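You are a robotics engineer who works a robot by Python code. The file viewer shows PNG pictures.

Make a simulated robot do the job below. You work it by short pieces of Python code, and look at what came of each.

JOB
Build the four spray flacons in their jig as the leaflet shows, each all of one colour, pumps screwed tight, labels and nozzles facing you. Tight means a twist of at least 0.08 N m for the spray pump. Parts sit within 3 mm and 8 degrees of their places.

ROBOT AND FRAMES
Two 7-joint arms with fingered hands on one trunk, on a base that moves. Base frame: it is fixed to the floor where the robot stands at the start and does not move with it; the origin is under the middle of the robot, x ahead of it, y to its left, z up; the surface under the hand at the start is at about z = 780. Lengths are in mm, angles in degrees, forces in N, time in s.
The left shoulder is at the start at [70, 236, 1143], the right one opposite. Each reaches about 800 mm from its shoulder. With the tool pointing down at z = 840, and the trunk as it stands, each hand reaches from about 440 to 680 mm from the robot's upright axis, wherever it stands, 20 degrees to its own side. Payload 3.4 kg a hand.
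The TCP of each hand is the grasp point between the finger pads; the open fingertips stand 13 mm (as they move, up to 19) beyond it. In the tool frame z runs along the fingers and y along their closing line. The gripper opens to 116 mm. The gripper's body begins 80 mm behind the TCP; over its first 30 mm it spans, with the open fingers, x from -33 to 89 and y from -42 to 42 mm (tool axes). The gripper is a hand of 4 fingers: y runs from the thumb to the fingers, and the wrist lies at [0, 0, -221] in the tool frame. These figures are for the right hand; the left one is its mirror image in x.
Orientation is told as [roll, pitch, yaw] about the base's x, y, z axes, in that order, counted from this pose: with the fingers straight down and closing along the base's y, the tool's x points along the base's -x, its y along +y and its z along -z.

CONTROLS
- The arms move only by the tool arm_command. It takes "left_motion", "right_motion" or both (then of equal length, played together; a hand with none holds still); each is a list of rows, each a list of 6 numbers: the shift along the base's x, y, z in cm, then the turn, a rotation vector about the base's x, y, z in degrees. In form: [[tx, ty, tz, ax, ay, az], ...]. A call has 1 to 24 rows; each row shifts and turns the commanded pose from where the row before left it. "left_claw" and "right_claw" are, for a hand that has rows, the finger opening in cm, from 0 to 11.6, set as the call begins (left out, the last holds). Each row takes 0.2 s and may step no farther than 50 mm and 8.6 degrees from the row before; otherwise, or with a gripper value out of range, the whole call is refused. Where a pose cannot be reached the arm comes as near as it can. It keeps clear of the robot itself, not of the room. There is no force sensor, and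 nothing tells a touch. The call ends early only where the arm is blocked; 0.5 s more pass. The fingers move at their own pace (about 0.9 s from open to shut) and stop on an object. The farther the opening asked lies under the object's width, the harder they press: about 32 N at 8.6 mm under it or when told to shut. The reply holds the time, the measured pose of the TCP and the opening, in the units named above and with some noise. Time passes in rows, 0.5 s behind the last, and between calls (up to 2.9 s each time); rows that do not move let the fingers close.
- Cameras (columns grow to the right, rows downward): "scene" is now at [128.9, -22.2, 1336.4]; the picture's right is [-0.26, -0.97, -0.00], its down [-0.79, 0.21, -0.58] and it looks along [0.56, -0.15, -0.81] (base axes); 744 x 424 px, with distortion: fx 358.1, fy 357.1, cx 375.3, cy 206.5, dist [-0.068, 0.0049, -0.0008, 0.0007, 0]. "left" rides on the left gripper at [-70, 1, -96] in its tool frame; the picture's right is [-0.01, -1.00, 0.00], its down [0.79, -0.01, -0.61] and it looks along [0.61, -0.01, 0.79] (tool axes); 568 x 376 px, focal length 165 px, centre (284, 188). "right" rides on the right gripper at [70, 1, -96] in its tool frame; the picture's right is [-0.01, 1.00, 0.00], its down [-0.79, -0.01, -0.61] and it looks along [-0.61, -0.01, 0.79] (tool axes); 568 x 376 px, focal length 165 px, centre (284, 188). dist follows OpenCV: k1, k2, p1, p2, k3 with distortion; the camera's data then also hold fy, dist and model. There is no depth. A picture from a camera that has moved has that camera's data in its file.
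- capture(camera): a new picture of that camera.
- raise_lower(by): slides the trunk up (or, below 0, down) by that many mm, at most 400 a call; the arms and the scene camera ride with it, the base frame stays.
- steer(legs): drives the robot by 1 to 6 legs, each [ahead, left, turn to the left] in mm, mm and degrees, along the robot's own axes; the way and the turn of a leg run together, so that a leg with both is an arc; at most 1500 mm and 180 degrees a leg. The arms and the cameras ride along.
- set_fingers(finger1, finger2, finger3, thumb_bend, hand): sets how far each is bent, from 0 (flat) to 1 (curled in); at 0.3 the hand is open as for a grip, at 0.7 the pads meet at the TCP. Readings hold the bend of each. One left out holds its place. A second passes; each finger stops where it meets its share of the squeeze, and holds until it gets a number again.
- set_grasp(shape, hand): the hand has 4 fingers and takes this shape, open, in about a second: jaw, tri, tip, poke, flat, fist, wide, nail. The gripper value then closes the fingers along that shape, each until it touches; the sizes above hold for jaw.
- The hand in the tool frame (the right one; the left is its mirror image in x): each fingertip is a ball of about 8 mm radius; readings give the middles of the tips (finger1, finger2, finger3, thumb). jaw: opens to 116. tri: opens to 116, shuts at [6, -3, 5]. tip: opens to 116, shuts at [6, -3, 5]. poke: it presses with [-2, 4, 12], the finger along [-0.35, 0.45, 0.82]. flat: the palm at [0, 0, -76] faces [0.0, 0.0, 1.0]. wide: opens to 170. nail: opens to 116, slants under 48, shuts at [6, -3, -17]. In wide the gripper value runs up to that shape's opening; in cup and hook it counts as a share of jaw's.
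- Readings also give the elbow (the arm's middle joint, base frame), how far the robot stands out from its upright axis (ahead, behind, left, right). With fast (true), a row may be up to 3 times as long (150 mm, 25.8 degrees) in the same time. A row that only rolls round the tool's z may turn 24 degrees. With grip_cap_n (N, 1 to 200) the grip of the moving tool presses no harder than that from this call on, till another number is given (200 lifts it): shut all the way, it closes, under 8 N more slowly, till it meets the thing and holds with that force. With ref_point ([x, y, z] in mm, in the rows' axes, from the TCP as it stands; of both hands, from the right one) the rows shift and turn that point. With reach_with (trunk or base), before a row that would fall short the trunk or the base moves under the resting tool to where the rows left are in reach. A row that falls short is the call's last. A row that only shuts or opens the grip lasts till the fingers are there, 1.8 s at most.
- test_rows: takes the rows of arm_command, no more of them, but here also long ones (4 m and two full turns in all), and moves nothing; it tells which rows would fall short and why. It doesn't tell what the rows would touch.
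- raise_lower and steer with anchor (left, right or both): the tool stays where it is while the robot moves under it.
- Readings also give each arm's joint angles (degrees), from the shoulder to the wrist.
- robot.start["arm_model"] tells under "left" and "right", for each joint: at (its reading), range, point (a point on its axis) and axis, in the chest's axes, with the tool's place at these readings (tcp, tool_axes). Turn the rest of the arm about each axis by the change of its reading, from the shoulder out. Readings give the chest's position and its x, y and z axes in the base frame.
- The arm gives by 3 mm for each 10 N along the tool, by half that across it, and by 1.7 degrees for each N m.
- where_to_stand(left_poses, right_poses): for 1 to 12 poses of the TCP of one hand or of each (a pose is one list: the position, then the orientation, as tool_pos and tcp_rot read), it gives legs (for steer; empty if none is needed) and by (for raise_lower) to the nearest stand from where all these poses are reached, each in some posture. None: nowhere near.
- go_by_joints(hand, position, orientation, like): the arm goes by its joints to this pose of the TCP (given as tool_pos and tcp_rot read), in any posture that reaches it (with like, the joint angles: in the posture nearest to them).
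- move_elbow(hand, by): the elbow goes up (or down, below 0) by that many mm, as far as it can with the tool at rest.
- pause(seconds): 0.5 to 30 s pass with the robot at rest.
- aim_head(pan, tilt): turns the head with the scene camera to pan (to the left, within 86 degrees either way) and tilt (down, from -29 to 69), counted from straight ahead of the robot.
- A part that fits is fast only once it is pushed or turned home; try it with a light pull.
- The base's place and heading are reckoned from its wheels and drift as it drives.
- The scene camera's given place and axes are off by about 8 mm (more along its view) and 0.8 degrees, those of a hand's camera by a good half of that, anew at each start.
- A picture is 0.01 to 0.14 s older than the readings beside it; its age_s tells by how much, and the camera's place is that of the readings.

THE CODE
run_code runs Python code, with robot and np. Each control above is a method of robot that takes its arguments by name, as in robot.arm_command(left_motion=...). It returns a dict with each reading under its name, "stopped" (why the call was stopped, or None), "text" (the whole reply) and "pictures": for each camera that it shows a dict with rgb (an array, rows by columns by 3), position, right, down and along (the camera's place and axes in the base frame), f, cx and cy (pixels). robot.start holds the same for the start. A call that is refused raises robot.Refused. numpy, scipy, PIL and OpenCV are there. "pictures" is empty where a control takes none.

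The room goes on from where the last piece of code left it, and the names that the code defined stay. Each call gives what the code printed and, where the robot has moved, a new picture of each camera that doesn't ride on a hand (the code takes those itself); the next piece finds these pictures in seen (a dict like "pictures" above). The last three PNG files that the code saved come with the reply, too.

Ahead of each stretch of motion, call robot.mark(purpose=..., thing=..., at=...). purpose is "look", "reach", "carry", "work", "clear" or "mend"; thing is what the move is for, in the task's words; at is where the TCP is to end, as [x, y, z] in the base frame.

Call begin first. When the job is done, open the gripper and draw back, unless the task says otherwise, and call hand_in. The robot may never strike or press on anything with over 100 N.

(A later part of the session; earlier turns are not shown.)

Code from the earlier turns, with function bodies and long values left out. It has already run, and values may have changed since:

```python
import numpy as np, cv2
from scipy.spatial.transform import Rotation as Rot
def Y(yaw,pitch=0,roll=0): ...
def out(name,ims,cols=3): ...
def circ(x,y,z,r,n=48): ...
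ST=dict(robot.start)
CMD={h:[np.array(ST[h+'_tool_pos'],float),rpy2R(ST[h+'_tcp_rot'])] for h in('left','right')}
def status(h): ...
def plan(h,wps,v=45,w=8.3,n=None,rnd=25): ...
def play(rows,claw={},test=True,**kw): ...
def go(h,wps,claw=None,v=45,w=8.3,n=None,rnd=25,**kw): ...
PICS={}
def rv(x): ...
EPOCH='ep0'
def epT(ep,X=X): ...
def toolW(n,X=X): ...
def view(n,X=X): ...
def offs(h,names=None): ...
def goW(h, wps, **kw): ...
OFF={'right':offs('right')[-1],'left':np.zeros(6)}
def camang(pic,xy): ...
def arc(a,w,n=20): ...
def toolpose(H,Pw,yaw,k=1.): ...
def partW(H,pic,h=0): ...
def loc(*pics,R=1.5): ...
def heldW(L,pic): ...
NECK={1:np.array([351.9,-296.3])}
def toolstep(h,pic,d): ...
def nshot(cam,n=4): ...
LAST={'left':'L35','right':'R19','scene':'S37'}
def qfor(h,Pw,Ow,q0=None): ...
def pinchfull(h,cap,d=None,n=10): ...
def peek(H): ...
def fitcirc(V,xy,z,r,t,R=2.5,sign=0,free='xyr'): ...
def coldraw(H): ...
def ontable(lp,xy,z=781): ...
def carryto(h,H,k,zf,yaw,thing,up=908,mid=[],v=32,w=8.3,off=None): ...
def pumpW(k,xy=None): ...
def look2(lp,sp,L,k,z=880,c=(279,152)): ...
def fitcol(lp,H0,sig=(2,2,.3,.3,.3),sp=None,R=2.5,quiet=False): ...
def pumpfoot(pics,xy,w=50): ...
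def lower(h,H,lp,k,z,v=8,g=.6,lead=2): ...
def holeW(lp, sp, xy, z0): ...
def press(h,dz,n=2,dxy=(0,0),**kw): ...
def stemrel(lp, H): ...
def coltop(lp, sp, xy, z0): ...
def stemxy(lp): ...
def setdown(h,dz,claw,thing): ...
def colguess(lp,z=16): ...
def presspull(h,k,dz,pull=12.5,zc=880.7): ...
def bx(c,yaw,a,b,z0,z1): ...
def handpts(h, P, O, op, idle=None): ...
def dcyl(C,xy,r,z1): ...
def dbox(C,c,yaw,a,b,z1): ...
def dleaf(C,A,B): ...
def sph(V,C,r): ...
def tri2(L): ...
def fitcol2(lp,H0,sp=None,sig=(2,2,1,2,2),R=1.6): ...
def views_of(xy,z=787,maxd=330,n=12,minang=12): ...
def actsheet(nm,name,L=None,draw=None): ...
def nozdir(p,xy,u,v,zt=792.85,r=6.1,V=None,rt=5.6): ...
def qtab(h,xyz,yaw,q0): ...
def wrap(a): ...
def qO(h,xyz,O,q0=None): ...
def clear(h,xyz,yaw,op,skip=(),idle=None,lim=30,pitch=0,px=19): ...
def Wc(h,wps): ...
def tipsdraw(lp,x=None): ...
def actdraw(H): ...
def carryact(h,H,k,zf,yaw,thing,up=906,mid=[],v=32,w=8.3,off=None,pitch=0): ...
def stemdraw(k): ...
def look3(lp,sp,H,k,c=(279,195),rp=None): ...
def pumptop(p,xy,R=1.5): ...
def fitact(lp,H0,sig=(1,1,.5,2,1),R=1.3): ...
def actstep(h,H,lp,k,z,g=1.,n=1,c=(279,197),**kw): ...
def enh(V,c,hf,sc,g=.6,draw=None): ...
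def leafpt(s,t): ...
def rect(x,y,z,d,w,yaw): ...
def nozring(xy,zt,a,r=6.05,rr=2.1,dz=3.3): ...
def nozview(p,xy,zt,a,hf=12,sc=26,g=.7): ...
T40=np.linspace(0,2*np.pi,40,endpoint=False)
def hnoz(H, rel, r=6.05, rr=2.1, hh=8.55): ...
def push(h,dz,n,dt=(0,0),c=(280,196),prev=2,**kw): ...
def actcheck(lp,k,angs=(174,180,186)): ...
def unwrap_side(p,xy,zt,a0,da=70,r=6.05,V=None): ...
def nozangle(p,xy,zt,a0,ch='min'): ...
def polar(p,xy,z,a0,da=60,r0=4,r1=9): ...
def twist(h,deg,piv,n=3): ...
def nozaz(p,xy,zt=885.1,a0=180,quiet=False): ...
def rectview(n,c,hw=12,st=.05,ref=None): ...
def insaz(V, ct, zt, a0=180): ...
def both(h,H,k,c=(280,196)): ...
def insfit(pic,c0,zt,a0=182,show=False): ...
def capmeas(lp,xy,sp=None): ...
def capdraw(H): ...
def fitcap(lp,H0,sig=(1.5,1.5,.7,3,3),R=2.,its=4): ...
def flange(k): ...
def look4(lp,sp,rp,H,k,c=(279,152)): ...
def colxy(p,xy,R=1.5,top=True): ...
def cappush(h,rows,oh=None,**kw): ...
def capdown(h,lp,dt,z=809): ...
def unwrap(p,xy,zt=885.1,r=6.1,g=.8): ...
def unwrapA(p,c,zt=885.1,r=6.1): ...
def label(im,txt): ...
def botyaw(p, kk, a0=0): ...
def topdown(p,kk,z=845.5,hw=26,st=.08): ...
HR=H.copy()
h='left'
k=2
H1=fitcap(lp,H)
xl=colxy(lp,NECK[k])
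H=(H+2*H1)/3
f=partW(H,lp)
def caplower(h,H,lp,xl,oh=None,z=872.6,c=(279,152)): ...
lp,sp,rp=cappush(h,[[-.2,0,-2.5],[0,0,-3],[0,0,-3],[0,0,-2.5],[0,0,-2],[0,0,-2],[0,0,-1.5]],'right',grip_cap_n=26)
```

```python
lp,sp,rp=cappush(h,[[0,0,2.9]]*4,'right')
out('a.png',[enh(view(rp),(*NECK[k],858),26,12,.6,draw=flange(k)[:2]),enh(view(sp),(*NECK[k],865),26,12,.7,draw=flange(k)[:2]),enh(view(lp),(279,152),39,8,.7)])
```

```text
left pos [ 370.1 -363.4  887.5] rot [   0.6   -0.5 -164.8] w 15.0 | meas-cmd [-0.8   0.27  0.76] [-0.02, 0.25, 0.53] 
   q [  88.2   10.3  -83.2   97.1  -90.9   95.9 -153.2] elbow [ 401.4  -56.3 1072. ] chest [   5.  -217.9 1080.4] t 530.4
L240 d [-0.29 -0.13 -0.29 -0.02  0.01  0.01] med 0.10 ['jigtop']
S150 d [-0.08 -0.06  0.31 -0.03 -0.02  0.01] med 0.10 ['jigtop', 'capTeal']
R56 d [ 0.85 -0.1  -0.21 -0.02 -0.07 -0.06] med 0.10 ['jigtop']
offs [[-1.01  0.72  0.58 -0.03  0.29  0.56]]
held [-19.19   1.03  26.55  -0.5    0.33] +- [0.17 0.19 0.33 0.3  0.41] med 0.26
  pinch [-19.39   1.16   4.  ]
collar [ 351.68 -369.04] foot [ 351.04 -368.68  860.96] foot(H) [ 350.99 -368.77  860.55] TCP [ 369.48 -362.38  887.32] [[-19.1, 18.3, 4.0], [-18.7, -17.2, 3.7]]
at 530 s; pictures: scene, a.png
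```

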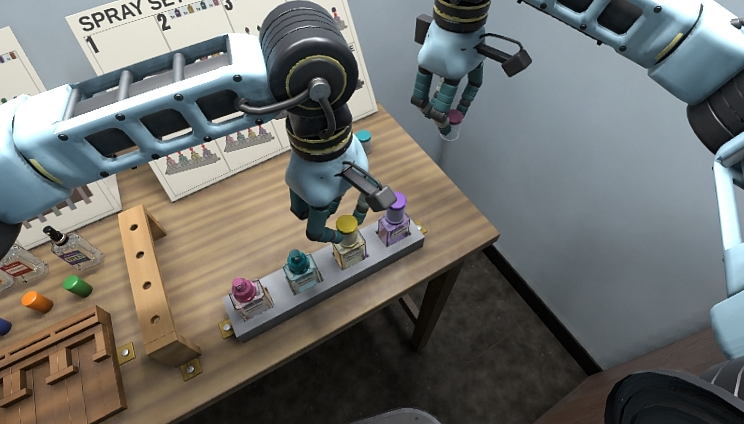

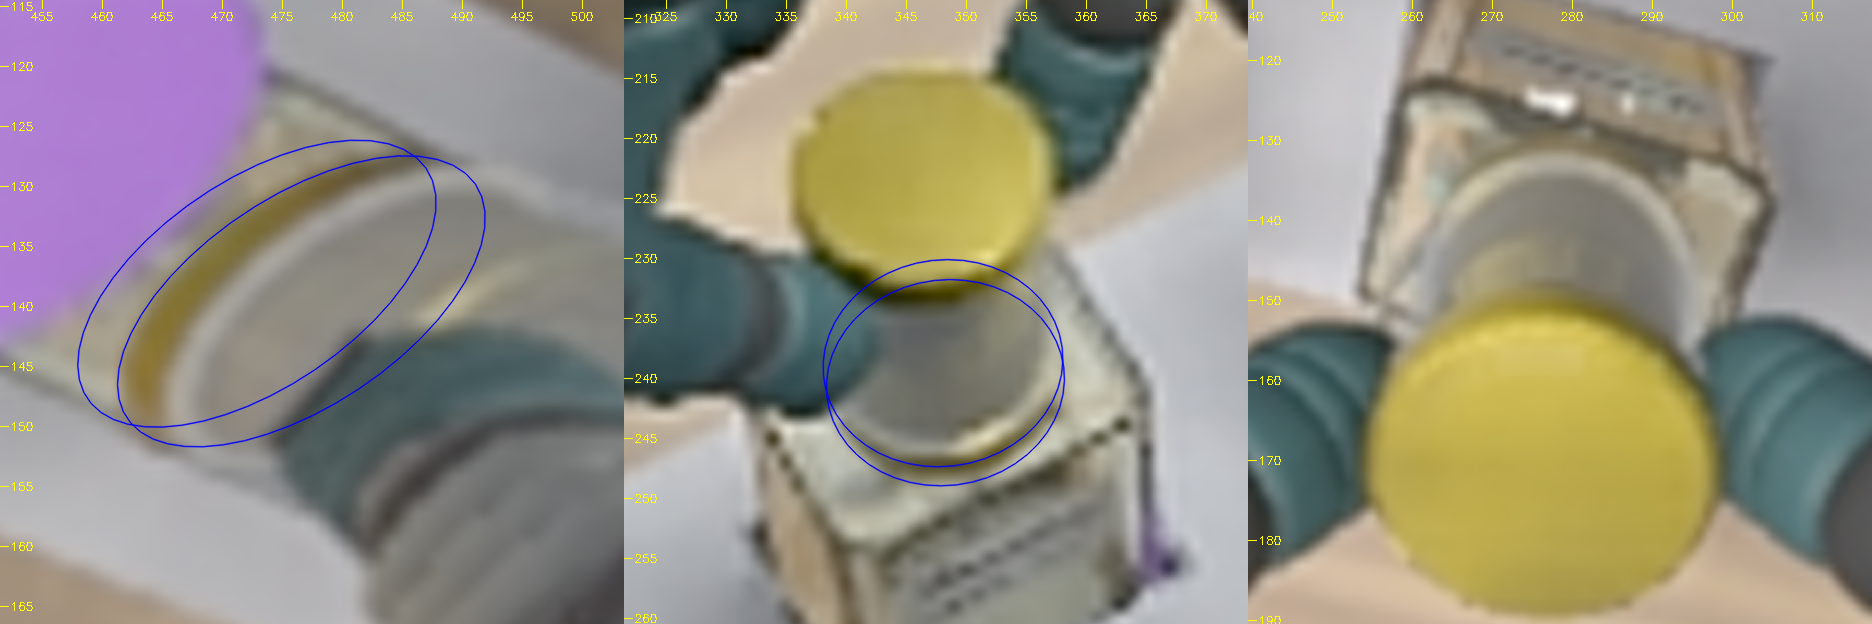

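```python
t,R=epT(EPOCH)
play({h:[[float(x) for x in np.r_[R.T@np.array([.35,.1,-2.6])/10,0,0,0]]]*2},{})
robot.mark(purpose='clear',thing='yellow cap',at=[370,-362,918])
play({h:[[0.]*6]*2},{h:36});status(h)
lp=nshot(h);loc(lp)
k=0;O=Y(-172);Q=np.r_[350.2,-225.2,902]-O@[-19,.8,0];P0=toolW(lp)[0]
print(qfor(h,Q,O),clear(h,[350.2,-225.2,884],-172,22,skip=('b0',)))
OFF[h]=np.array([0,.5,.4,0,.3,.55])
robot.mark(purpose='mend',thing='pink spray nozzle',at=[float(Q[0]),float(Q[1]),884.5])
goW(h,[([P0[0],P0[1],920],None),([Q[0],Q[1],918],O),(Q,None)],v=32,rnd=10)
lp=nshot(h);sp=nshot('scene');loc(lp,sp);print(offs(h,[lp]),toolW(lp)[0])
c,e=fitcirc(view(lp),NECK[0],885.1,5.8,T40,R=2,free='xyr');print(c,e,ontable(lp,c,880.5))
out('a.png',[enh(view(lp),(*NECK[0],880),20,15,.7,draw=[circ(*c[:2],885.1,5.8)]),unwrap(lp,NECK[0]),enh(view(sp),(*NECK[2],870),30,10,.8,draw=flange(2)[:2]+[circ(*NECK[2],891.5,13.2)])])
```

```text
left pos [ 370.3 -362.4  881.8] rot [   0.6   -0.5 -164.8] w 35.1 | meas-cmd [-1.3   1.07  0.26] [-0.02, 0.25, 0.53] 
   q [  87.7   10.5  -83.7   97.   -91.5   95.3 -153.5] elbow [ 401.4  -58.6 1074.4] chest [   5.  -217.9 1080.4] t 533.1
L241 d [ 0.64  0.08 -0.22 -0.01 -0.02  0.05] med 0.09 ['jigtop']
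(array([  87.53,   38.13,  -79.45,  123.41,  -86.51,   98.69, -161.71]), np.float64(0.005534162354462132)) {'b1': 18}
left pos [ 367.7 -222.8  903. ] rot [  -0.1    0.  -171.7] w 35.0 | meas-cmd [-1.07  0.04  1.4 ] [0.1, 0.31, 0.63] 
   q [  86.6   38.6  -78.   124.1  -86.8   99.7 -161.3] elbow [ 394.9   77.6 1069.5] chest [   5.  -217.7 1081.2] t 536.1
L242 d [ 0.27  0.33 -0.07  0.04 -0.02  0.02] med 0.11 ['jigtop']
S151 d [ 0.01 -0.07  0.21 -0.02 -0.02  0.01] med 0.10 ['jigtop', 'capTeal']
[[-0.29  0.42  1.43  0.18  0.3   0.67]] [ 368.61 -221.84  903.03]
[ 350.34 -224.84  885.1     5.82] 0.33 [-18.52   0.45  22.52   0.03  -0.18]
at 536 s; pictures: scene, a.png
```

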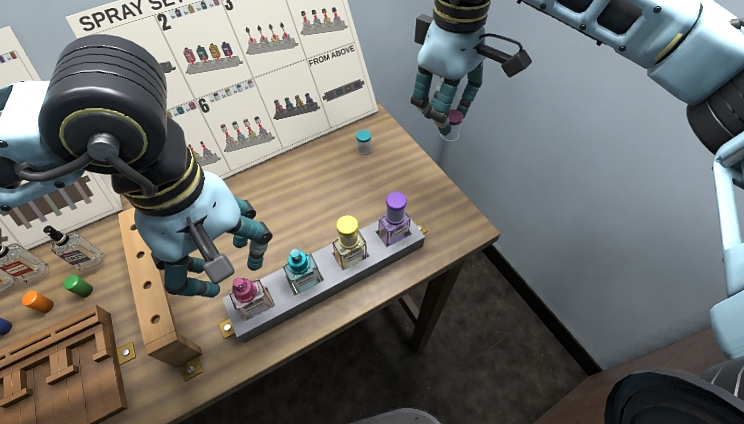

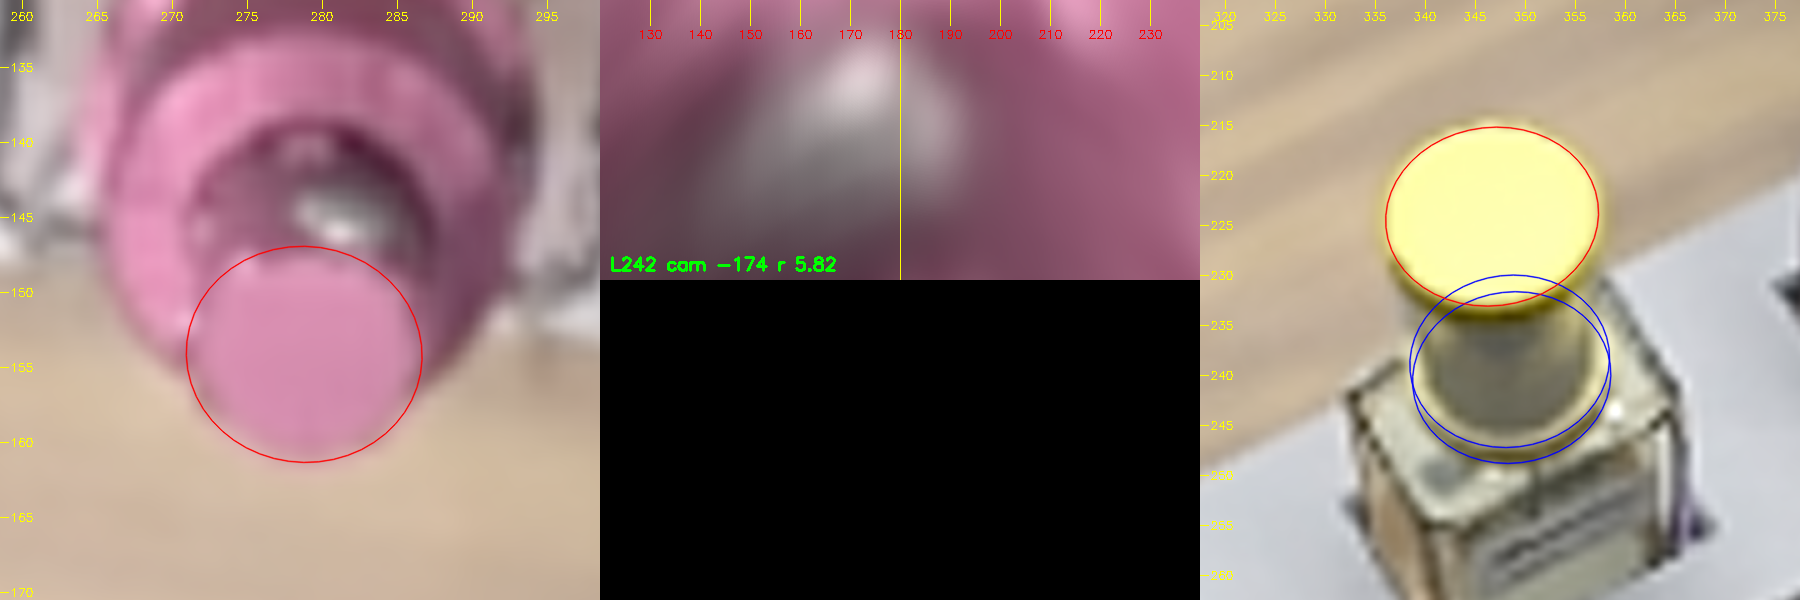

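```python
d=toolstep(h,lp,[0.35,-0.2,0]);d[2]=885.0-toolW(lp)[0][2]
play({h:[[float(x) for x in np.r_[d[:2]*f/10,d[2]*g_/10,0,0,0]] for f,g_ in((.7,.35),(.3,.45),(0,.2))]},{h:21});status(h)
lp=nshot(h);sp=nshot('scene');loc(lp,sp);print(offs(h,[lp]),toolW(lp)[0],PICS[lp]['tips'].tolist())
c,e=fitcirc(view(lp),NECK[0],885.1,5.8,T40,R=2,free='xyr');print(c,e,ontable(lp,c,880.5))
out('a.png',[enh(view(lp),(*NECK[0],880),20,15,.7,draw=[circ(*c[:2],885.1,5.8)]+tipsdraw(lp)),unwrap(lp,NECK[0]),topdown(lp,0)])
```

```text
left pos [ 368.1 -222.3  883.7] rot [  -0.2    0.  -171.7] w 20.0 | meas-cmd [-0.99  0.29  0.13] [0.2, 0.33, 0.63] 
   q [  84.6   39.1  -79.9  124.7  -89.7   98.  -161.4] elbow [ 390.7   79.5 1065.3] chest [   5.  -217.8 1081.2] t 537.3
L243 d [ 0.21 -0.2   0.   -0.02 -0.01  0.04] med 0.11 ['jigtop']
S152 d [ 0.01 -0.11  0.12 -0.03 -0.02  0.01] med 0.10 ['jigtop', 'capTeal']
[[-0.89  0.57  0.39  0.17  0.35  0.67]] [ 368.34 -221.44  883.96] [[-19.1, 13.8, 3.4], [18.9, 12.3, 3.2], [19.4, -13.0, 2.7], [-17.4, -16.2, 3.0]]
[ 350.31 -224.4   885.1     6.01] 0.18 [-18.26   0.4    3.47  -0.03  -0.18]
at 537 s; pictures: scene, a.png
```

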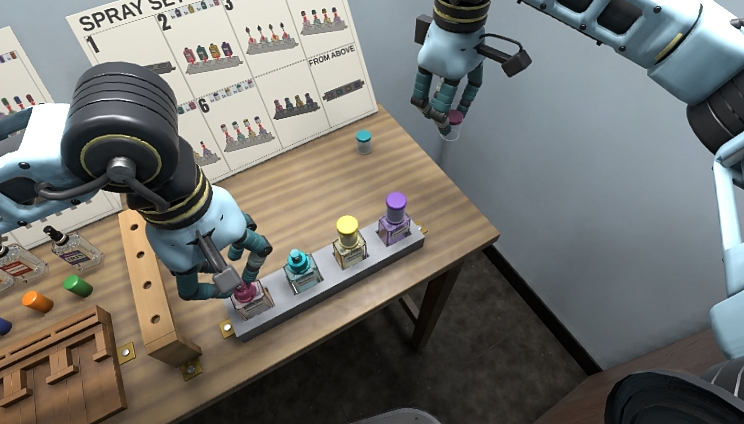

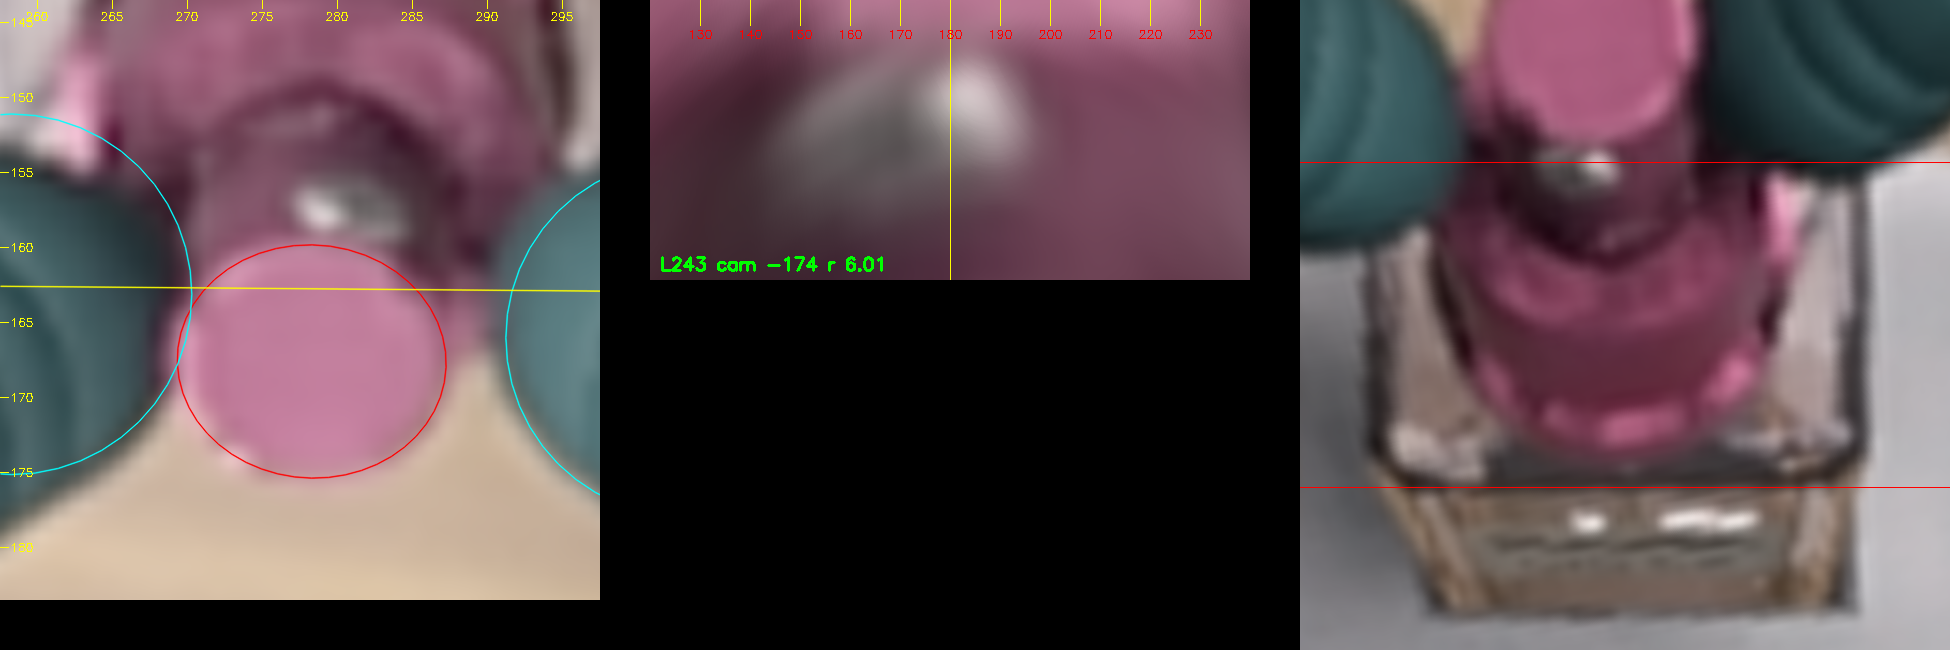

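```python
pinchfull(h,9,toolstep(h,lp,[0.4,0,0]),n=6)
l0=nshot(h);loc(l0)
twist(h,11,[-18.7,0.4,0],n=4)
lp=nshot(h);sp=nshot('scene');loc(lp,sp);print(offs(h,[l0,lp]),PICS[l0]['tips'].tolist(),PICS[lp]['tips'].tolist())
out('a.png',[enh(view(l0),(279,160),20,15,.7),unwrap(l0,NECK[0]),topdown(l0,0),enh(view(lp),(279,160),20,15,.7),unwrap(lp,NECK[0]),topdown(lp,0)])
```

```text
left pos [ 368.1 -222.2  883.7] rot [  -0.1    0.  -171.7] w 2.9 | meas-cmd [-1.39  0.33  0.13] [0.1, 0.31, 0.63] 
   q [  84.6   39.1  -79.9  124.8  -89.7   98.  -161.4] elbow [ 390.7   79.5 1065.3] chest [   5.  -217.7 1081.2] t 539.6
   tips [[-19.0, 11.3, 5.1], [18.5, 6.2, 4.2], [18.5, -4.5, 3.4], [-18.3, -11.1, 4.8]]
L244 d [ 0.19 -0.2  -0.02 -0.01 -0.01  0.03] med 0.12 ['jigtop']
left pos [ 368.1 -217.9  882.8] rot [  -0.3   -0.1 -160.8] w 2.9 | meas-cmd [-0.5   1.16 -0.77] [0.19, 0.49, 0.53] 
   q [  84.4   39.9  -79.6  125.3  -89.5   98.1 -150.8] elbow [ 390.3   83.3 1066.1] chest [   5.  -217.8 1081.2] t 541.0
L245 d [-0.64  0.29  0.22  0.    0.02 -0.03] med 0.09 ['jigtop']
S153 d [-0.03 -0.06  0.22 -0.03 -0.02  0.01] med 0.10 ['jigtop', 'capTeal']
[[-1.29  0.6   0.38  0.12  0.34  0.66]
 [-0.73  0.61  0.    0.19  0.54  0.5 ]] [[-19.0, 11.3, 5.1], [18.5, 6.2, 4.2], [18.5, -4.5, 3.4], [-18.3, -11.1, 4.8]] [[-19.0, 11.3, 5.1], [18.5, 6.2, 4.2], [18.5, -4.5, 3.4], [-18.3, -11.1, 4.8]]
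at 541 s; pictures: scene, a.png
```

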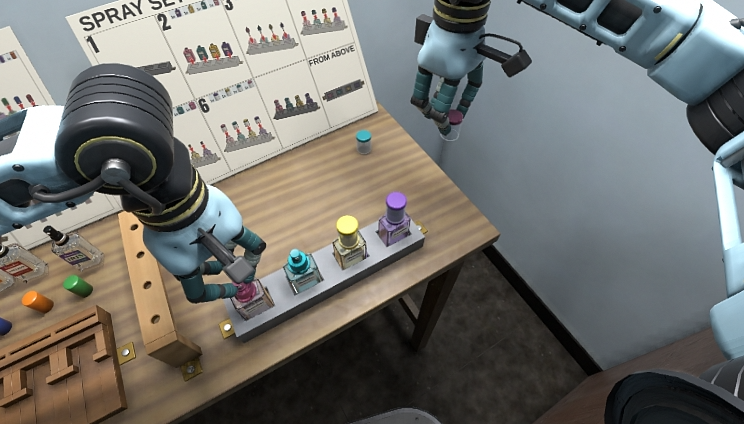

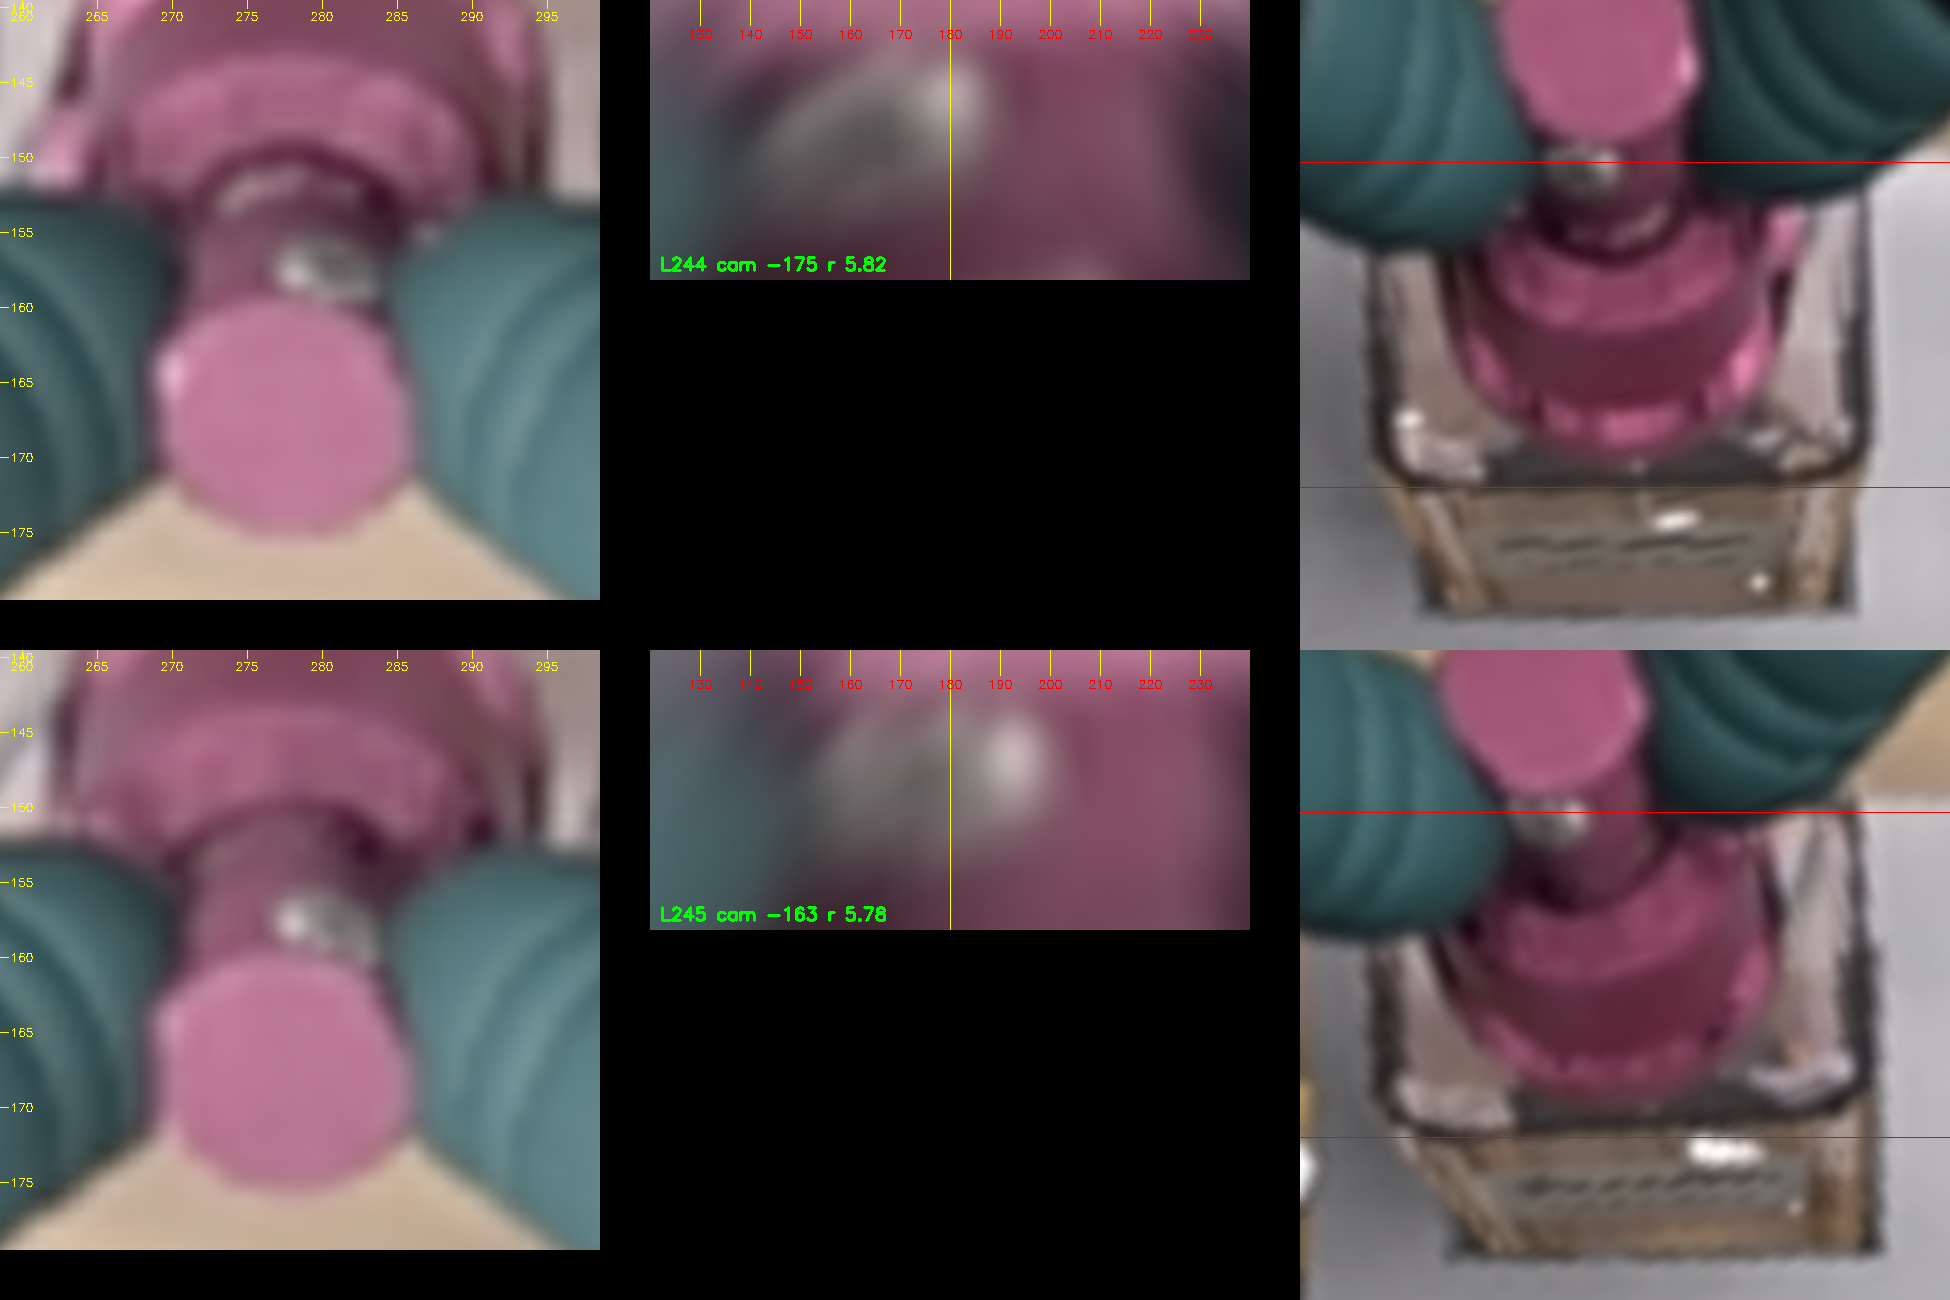

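```python
out('a.png',[unwrap('L%d'%i,NECK[3]) for i in range(203,209)]+[enh(view('L%d'%i),(279,163),14,10,.7) for i in range(205,208)],3)
print([(i,np.round(Rot.from_matrix(toolW('L%d'%i)[1]@Y(0).T).as_euler('xyz',degrees=True)[2],1),PICS['L%d'%i]['tips'][0].tolist()) for i in range(203,209)])
```

```text
[(203, np.float64(-144.1), [-19.0, 9.6, 3.9]), (204, np.float64(-144.1), [-19.3, 17.3, 3.8]), (205, np.float64(-144.1), [-19.3, 17.3, 3.8]), (206, np.float64(-144.1), [-18.7, 12.7, 3.3]), (207, np.float64(-134.1), [-18.7, 12.7, 3.3]), (208, np.float64(-133.9), [-18.7, 18.7, 3.9])]
at 541 s; pictures: a.png
```

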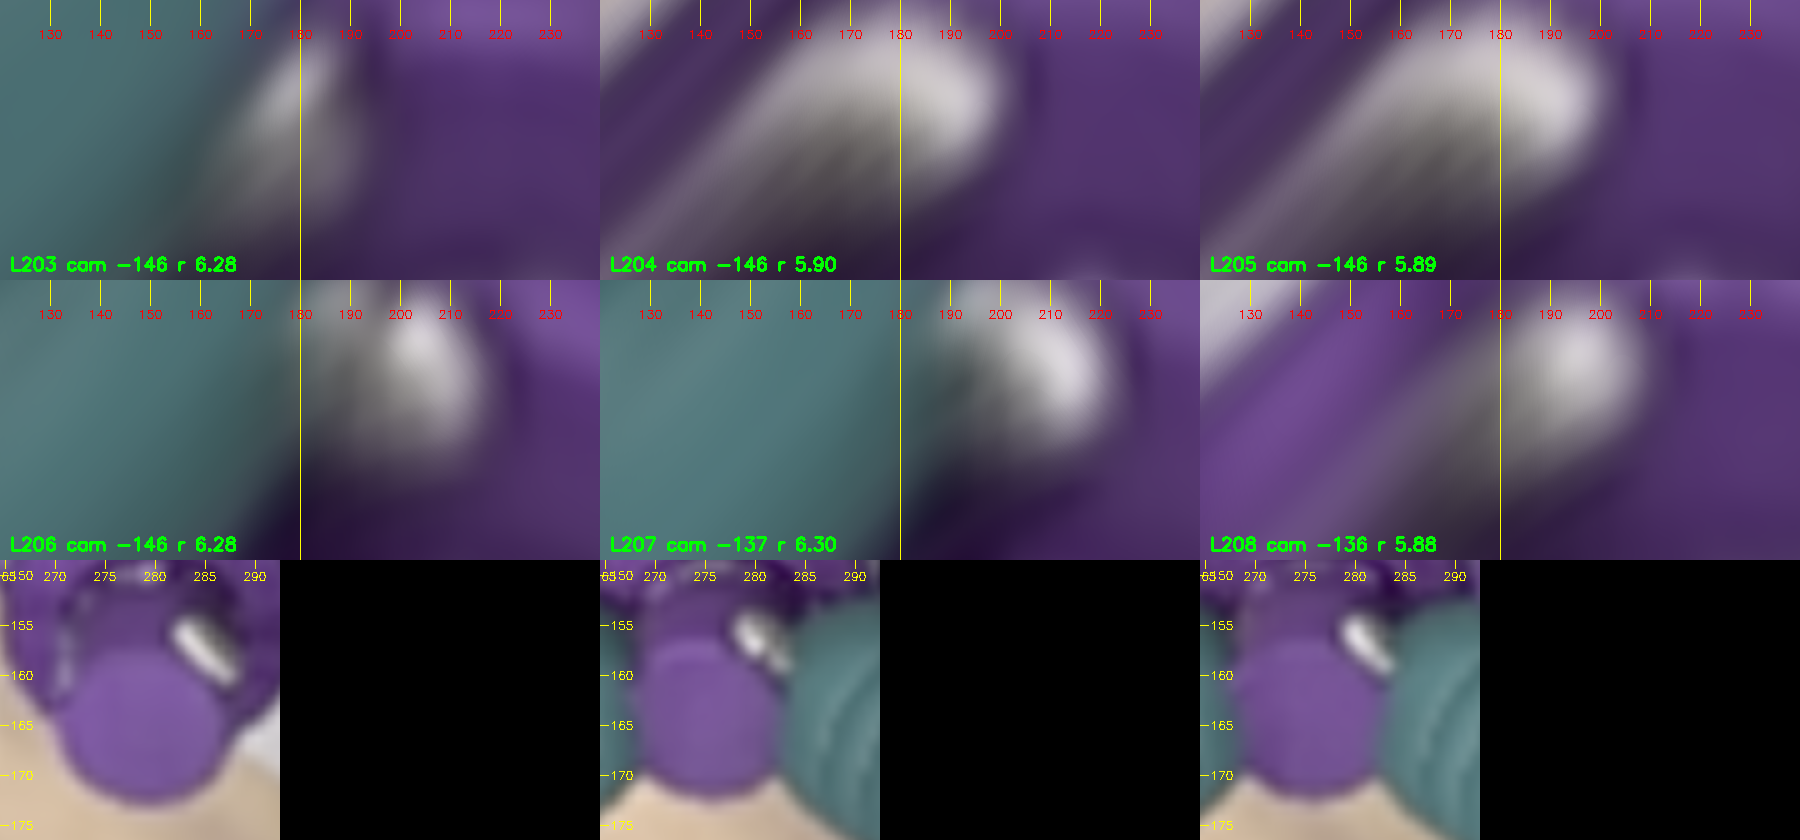

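```python
play({h:[[0.]*6]*2},{h:22});status(h)
lp=nshot(h,8);sp=nshot('scene');loc(lp,sp)
c=nozaz(lp,NECK[0]);nozaz('L243',NECK[0])
out('a.png',[enh(view(lp),(279,160),20,15,.7,draw=[circ(*c[:2],885.1,5.8),circ(*c[:2],873.4,6.),circ(*c[:2],870,10.95)]),unwrap(lp,NECK[0]),topdown(lp,0)])
```

```text
left pos [ 368.  -217.8  882.6] rot [  -0.3   -0.1 -160.8] w 22.8 | meas-cmd [-0.6   1.26 -0.97] [0.19, 0.49, 0.53] 
   q [  84.4   39.9  -79.7  125.3  -89.5   98.1 -150.8] elbow [ 390.3   83.3 1066.1] chest [   5.  -217.7 1081.2] t 542.6
L246 d [-0.65  0.31  0.25  0.01  0.02 -0.04] med 0.11 ['jigtop']
S154 d [ 0.06 -0.13  0.14 -0.02 -0.02 -0.01] med 0.10 ['jigtop', 'capTeal']
L246 [ 351.16 -225.    885.1     6.03] 0.1 ends 173.2 204.2 mid 188.7
L243 [ 350.32 -224.41  885.1     6.01] 0.15 ends 158.2 194.2 mid 176.2
at 543 s; pictures: scene, a.png
```

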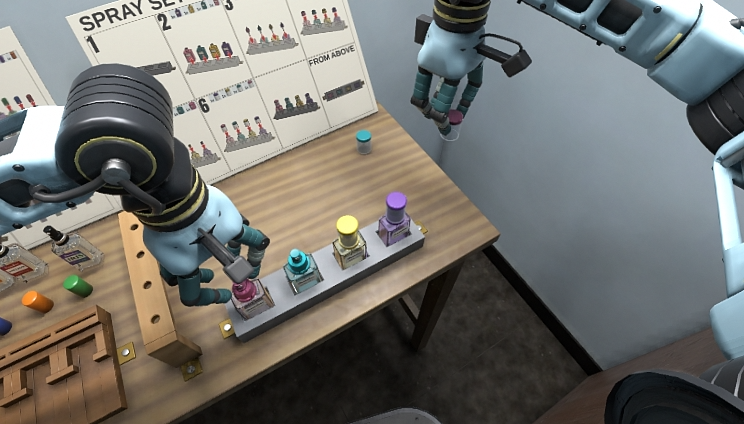

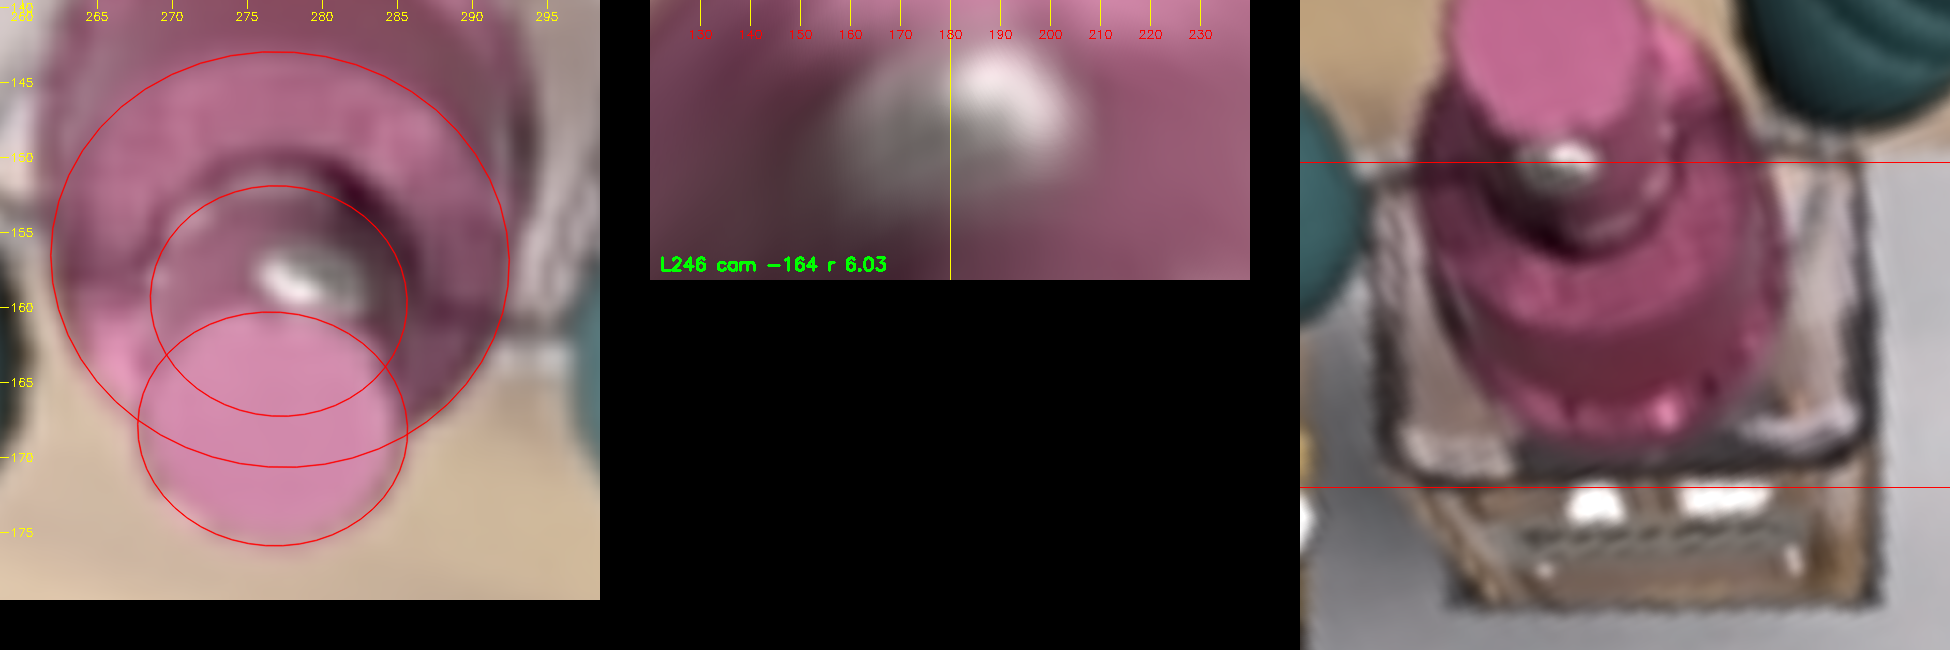

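```python
NECK[0]=(c[:2]+np.array([350.6,-225.0]))/2
rp=nshot('right');loc(rp);H=fitcap(rp,HR,R=1.6)
out('a.png',[enh(view(rp),(281,155),40,12,.6,draw=heldW(capdraw(HR),rp)),enh(view(rp),(281,155),40,12,.6,draw=heldW(capdraw(H),rp))])
```

```text
R57 d [ 0.85 -0.78 -0.4  -0.08 -0.08 -0.08] med 0.07 ['jigtop']
held [18.91  0.37 26.56 -0.74  0.23] +- [0.16 0.18 0.31 0.28 0.38] med 0.14
  pinch [18.62  0.46  4.  ]
at 543 s; pictures: a.png
```

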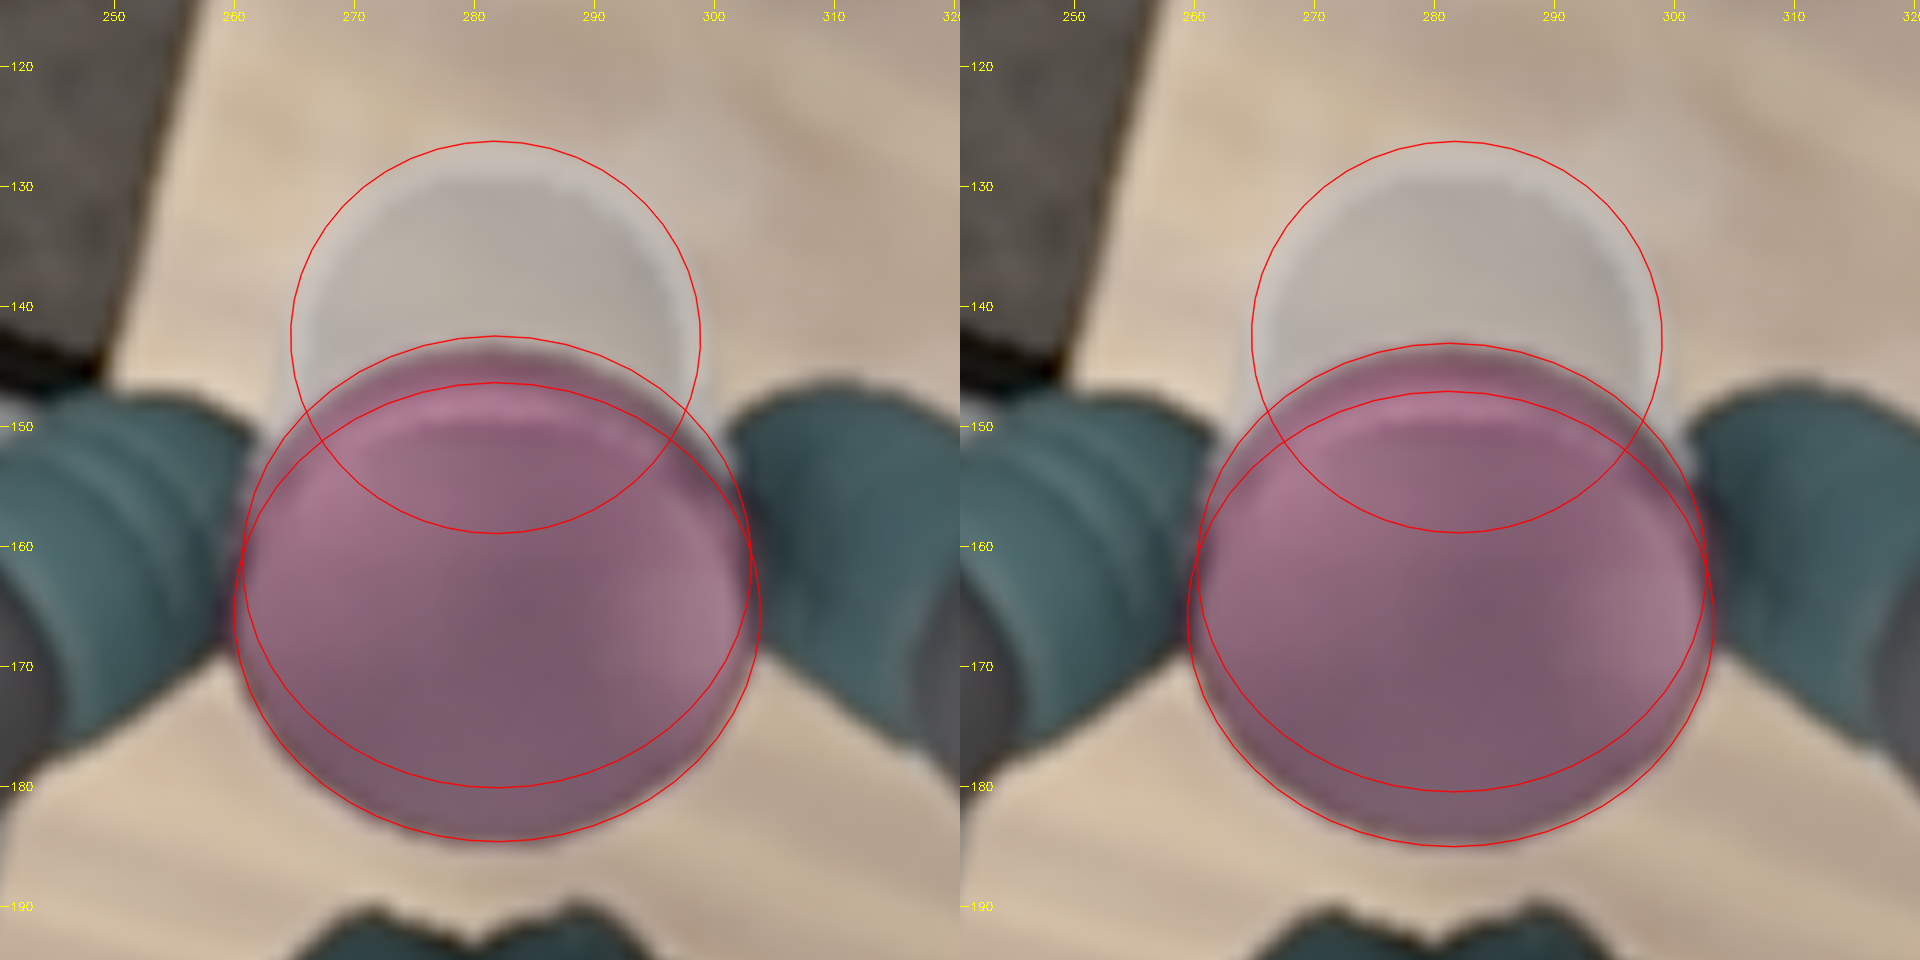

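```python
H=(H+HR)/2;h='right';k=0
OFF['right']=np.array([.5,.5,.2,-.25,.05,-.2])
PL=toolW(LAST['left'])[0];PR=toolW(rp)[0];P,O=toolpose(H,[*NECK[0],874.5],15)
wl=Wc('left',[([PL[0],PL[1],930],None),([395,20,955],Y(-115))])
wr=Wc('right',[([P[0],P[1],931],O)])
rl=plan('left',wl,36,rnd=14);rr=plan('right',wr+Wc('right',[([P[0],P[1],916],None)]),30,rnd=8)
rr=rr+[[0,0,(P[2]-916)/10*f,0,0,0.] for f in (.45,.35,.2)];print(len(rl),len(rr));rl=rl+[[0.]*6]*(len(rr)-len(rl))
t,R=epT(EPOCH);tr={}
for hh,rows in (('left',rl),('right',rr)):
    P_,O_=CMD[hh][0].copy(),CMD[hh][1].copy();tr[hh]=[];q=np.array(ST[hh+'_joint angles'])
    for r in rows:
        P_=P_+np.array(r[:3])*10;O_=rv(r[3:])@O_;tr[hh].append(R@P_+t);q=qfor(hh,R@P_+t,R@O_,q)[0];assert abs(q[6])<165,(hh,q)
    print(hh,np.array(tr[hh]).round().tolist())
dist=np.linalg.norm(np.array(tr['left'])-np.array(tr['right']),axis=1);print(dist.round());assert dist.min()>210
robot.mark(purpose='carry',thing='pink cap',at=[float(a) for a in P])
play({'left':rl,'right':rr},{});status('left');status('right')
def capcheck(h,H,oh=None,c=(281,148)):
    lp=nshot(h);sp=nshot('scene');rp=nshot(oh) if oh else None;loc(*[p for p in (lp,sp,rp) if p]);print(offs(h,[lp]))
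    xl=colxy(lp,NECK[k],top=False);H1=fitcap(lp,H);f=partW(H,lp);print('hand: collar',xl,'foot',f,partW(H1,lp))
    for p in (sp,rp):
        if p:
            fr,e=fitcirc(view(p),f[:2],f[2],13.2,arc(camang(p,f),90,40),R=1.5,free='xy');print(p,'collar',colxy(p,NECK[k],top=False),'foot',fr,e)
    look4(lp,sp,rp,H,k,c);return lp,sp,rp
lp,sp,rp=capcheck(h,H)
```

```text
10 17
left [[368.0, -218.0, 903.0], [369.0, -209.0, 930.0], [373.0, -177.0, 934.0], [376.0, -145.0, 937.0], [380.0, -113.0, 941.0], [384.0, -81.0, 944.0], [387.0, -49.0, 947.0], [391.0, -17.0, 951.0], [394.0, 7.0, 953.0], [395.0, 20.0, 955.0], [395.0, 20.0, 955.0], [395.0, 20.0, 955.0], [395.0, 20.0, 955.0], [395.0, 20.0, 955.0], [395.0, 20.0, 955.0], [395.0, 20.0, 955.0], [395.0, 20.0, 955.0]]
right [[422.0, -543.0, 932.0], [417.0, -516.0, 932.0], [413.0, -488.0, 932.0], [408.0, -461.0, 931.0], [404.0, -433.0, 931.0], [399.0, -406.0, 931.0], [395.0, -378.0, 931.0], [390.0, -351.0, 931.0], [386.0, -323.0, 931.0], [381.0, -296.0, 931.0], [376.0, -269.0, 931.0], [372.0, -241.0, 931.0], [369.0, -222.0, 927.0], [369.0, -221.0, 916.0], [369.0, -221.0, 909.0], [369.0, -221.0, 904.0], [369.0, -221.0, 901.0]]
[330. 311. 314. 318. 321. 326. 330. 334. 331. 317. 290. 263. 245. 245. 246. 247. 248.]
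left pos [394.2  20.7 955.7] rot [   0.2   -0.5 -114.8] w 22.7 | meas-cmd [0.25 1.68 1.1 ] [-0.54, 0.33, 0.53] 
   q [  86.    92.5  -64.5  134.1  -74.5  104.7 -146.1] elbow [ 215.6  255.9 1091.8] chest [   5.  -215.4 1082.2] t 547.5
right pos [ 367.  -222.5  900.4] rot [ 0.5 -0.5 15.7] w 14.6 | meas-cmd [-1.41 -0.67 -0.72] [-0.3, -0.02, 0.28] 
   q [ 90.5   2.2 -83.2  96.3 -89.1  95.8 153.5] elbow [ 278.2 -517.  1087.1] chest [   5.  -215.4 1082.2] t 547.5
R58 d [-0.53 -0.26 -0.14 -0.01  0.02 -0.01] med 0.10 ['jigtop']
S155 d [-0.12 -0.06  0.25 -0.04 -0.03  0.  ] med 0.13 ['jigtop', 'capTeal']
[[-1.25  0.12 -0.57 -0.22  0.    0.24]]
held [18.64  0.28 26.43 -0.39  0.57] +- [0.16 0.18 0.32 0.27 0.38] med 0.17
  pinch [18.49  0.51  4.  ]
hand: collar [ 350.8  -224.15] foot [ 349.18 -225.5   873.71] [ 349.4  -225.5   873.96]
S155 collar [ 350.99 -224.41] foot [ 348.95 -225.41  873.71   13.2 ] 0.1
at 547 s; pictures: scene, a.png
```

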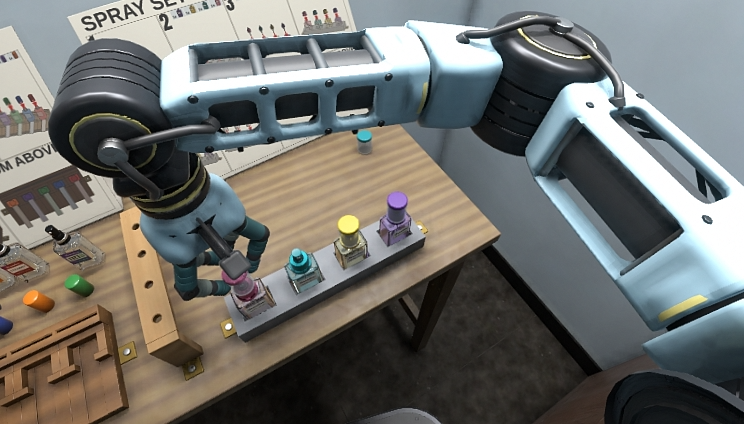

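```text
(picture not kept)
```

```python
t,R=epT(EPOCH)
play({h:[[float(x) for x in np.r_[R.T@np.array(r)/10,0,0,0]] for r in ([1.1,.7,-1],[.4,.2,-1.2])]},{});status(h)
lp,sp,rp=capcheck(h,H)
```

```text
right pos [ 368.6 -221.2  899.4] rot [ 0.5 -0.5 15.7] w 14.6 | meas-cmd [-1.31 -0.28  0.48] [-0.3, -0.02, 0.28] 
   q [ 90.4   2.  -83.4  95.8 -89.3  95.7 153.1] elbow [ 277.3 -513.6 1088.3] chest [   5.  -215.4 1082.2] t 548.5
R59 d [-0.09 -0.51 -0.26 -0.02  0.   -0.03] med 0.10 ['jigtop']
S156 d [-0.13 -0.05  0.27 -0.05 -0.04  0.03] med 0.11 ['jigtop', 'capTeal']
[[-0.62 -0.28  0.4  -0.22 -0.02  0.23]]
held [18.72  0.36 26.35 -0.44  0.43] +- [0.16 0.19 0.32 0.28 0.4 ] med 0.26
  pinch [18.55  0.53  4.  ]
hand: collar [ 350.35 -224.73] foot [ 351.32 -225.    872.48] [ 351.44 -224.94  872.81]
S156 collar [ 351.04 -224.31] foot [ 351.13 -225.27  872.48   13.2 ] 0.1
at 548 s; pictures: scene, a.png
```

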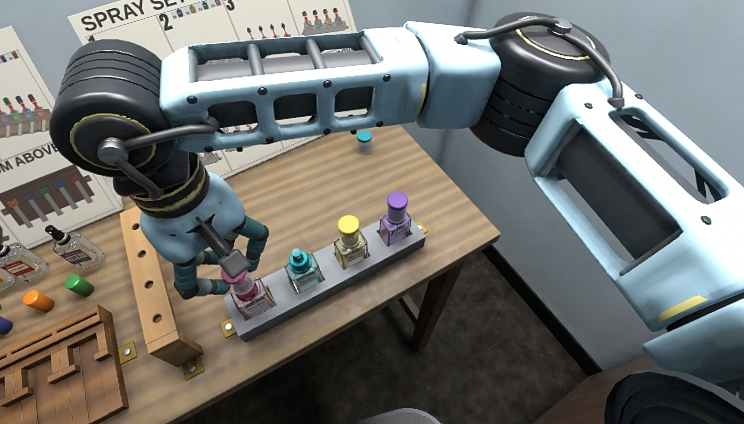

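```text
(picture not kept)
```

```python
robot.mark(purpose='work',thing='pink cap',at=[369,-221,883])
lp,sp,rp=cappush(h,[[-.2,.5,-.7],[0,0,-2],[0,0,-2.5],[0,0,-2.2]])
```

```text
right pos [ 367.7 -220.8  891.4] rot [ 0.5 -0.5 15.7] w 14.6 | meas-cmd [-2.01 -0.38 -0.12] [-0.3, -0.02, 0.28] 
   q [ 89.7   2.2 -84.2  96.2 -90.1  94.9 153.3] elbow [ 277.2 -512.9 1082.7] chest [   5.  -215.4 1082.2] t 549.9
R60 d [ 0.61 -0.6  -0.1  -0.02 -0.03 -0.03] med 0.12 ['jigtop']
S157 d [ 0.02 -0.07  0.21 -0.03 -0.02  0.01] med 0.12 ['jigtop', 'capTeal']
offs [[-1.47 -0.52 -0.45 -0.28 -0.05  0.26]]
held [18.59  0.32 26.46 -0.24  0.49] +- [0.16 0.17 0.32 0.27 0.38] med 0.16
  pinch [18.5   0.51  4.  ]
collar [ 350.76 -224.03] foot [ 350.54 -224.72  864.44] foot(H) [ 350.29 -224.77  864.22] TCP [ 368.37 -220.36  891.07] [[18.6, 19.0, 4.0], [18.2, -17.7, 5.1]]
at 550 s; pictures: scene, a.png
```

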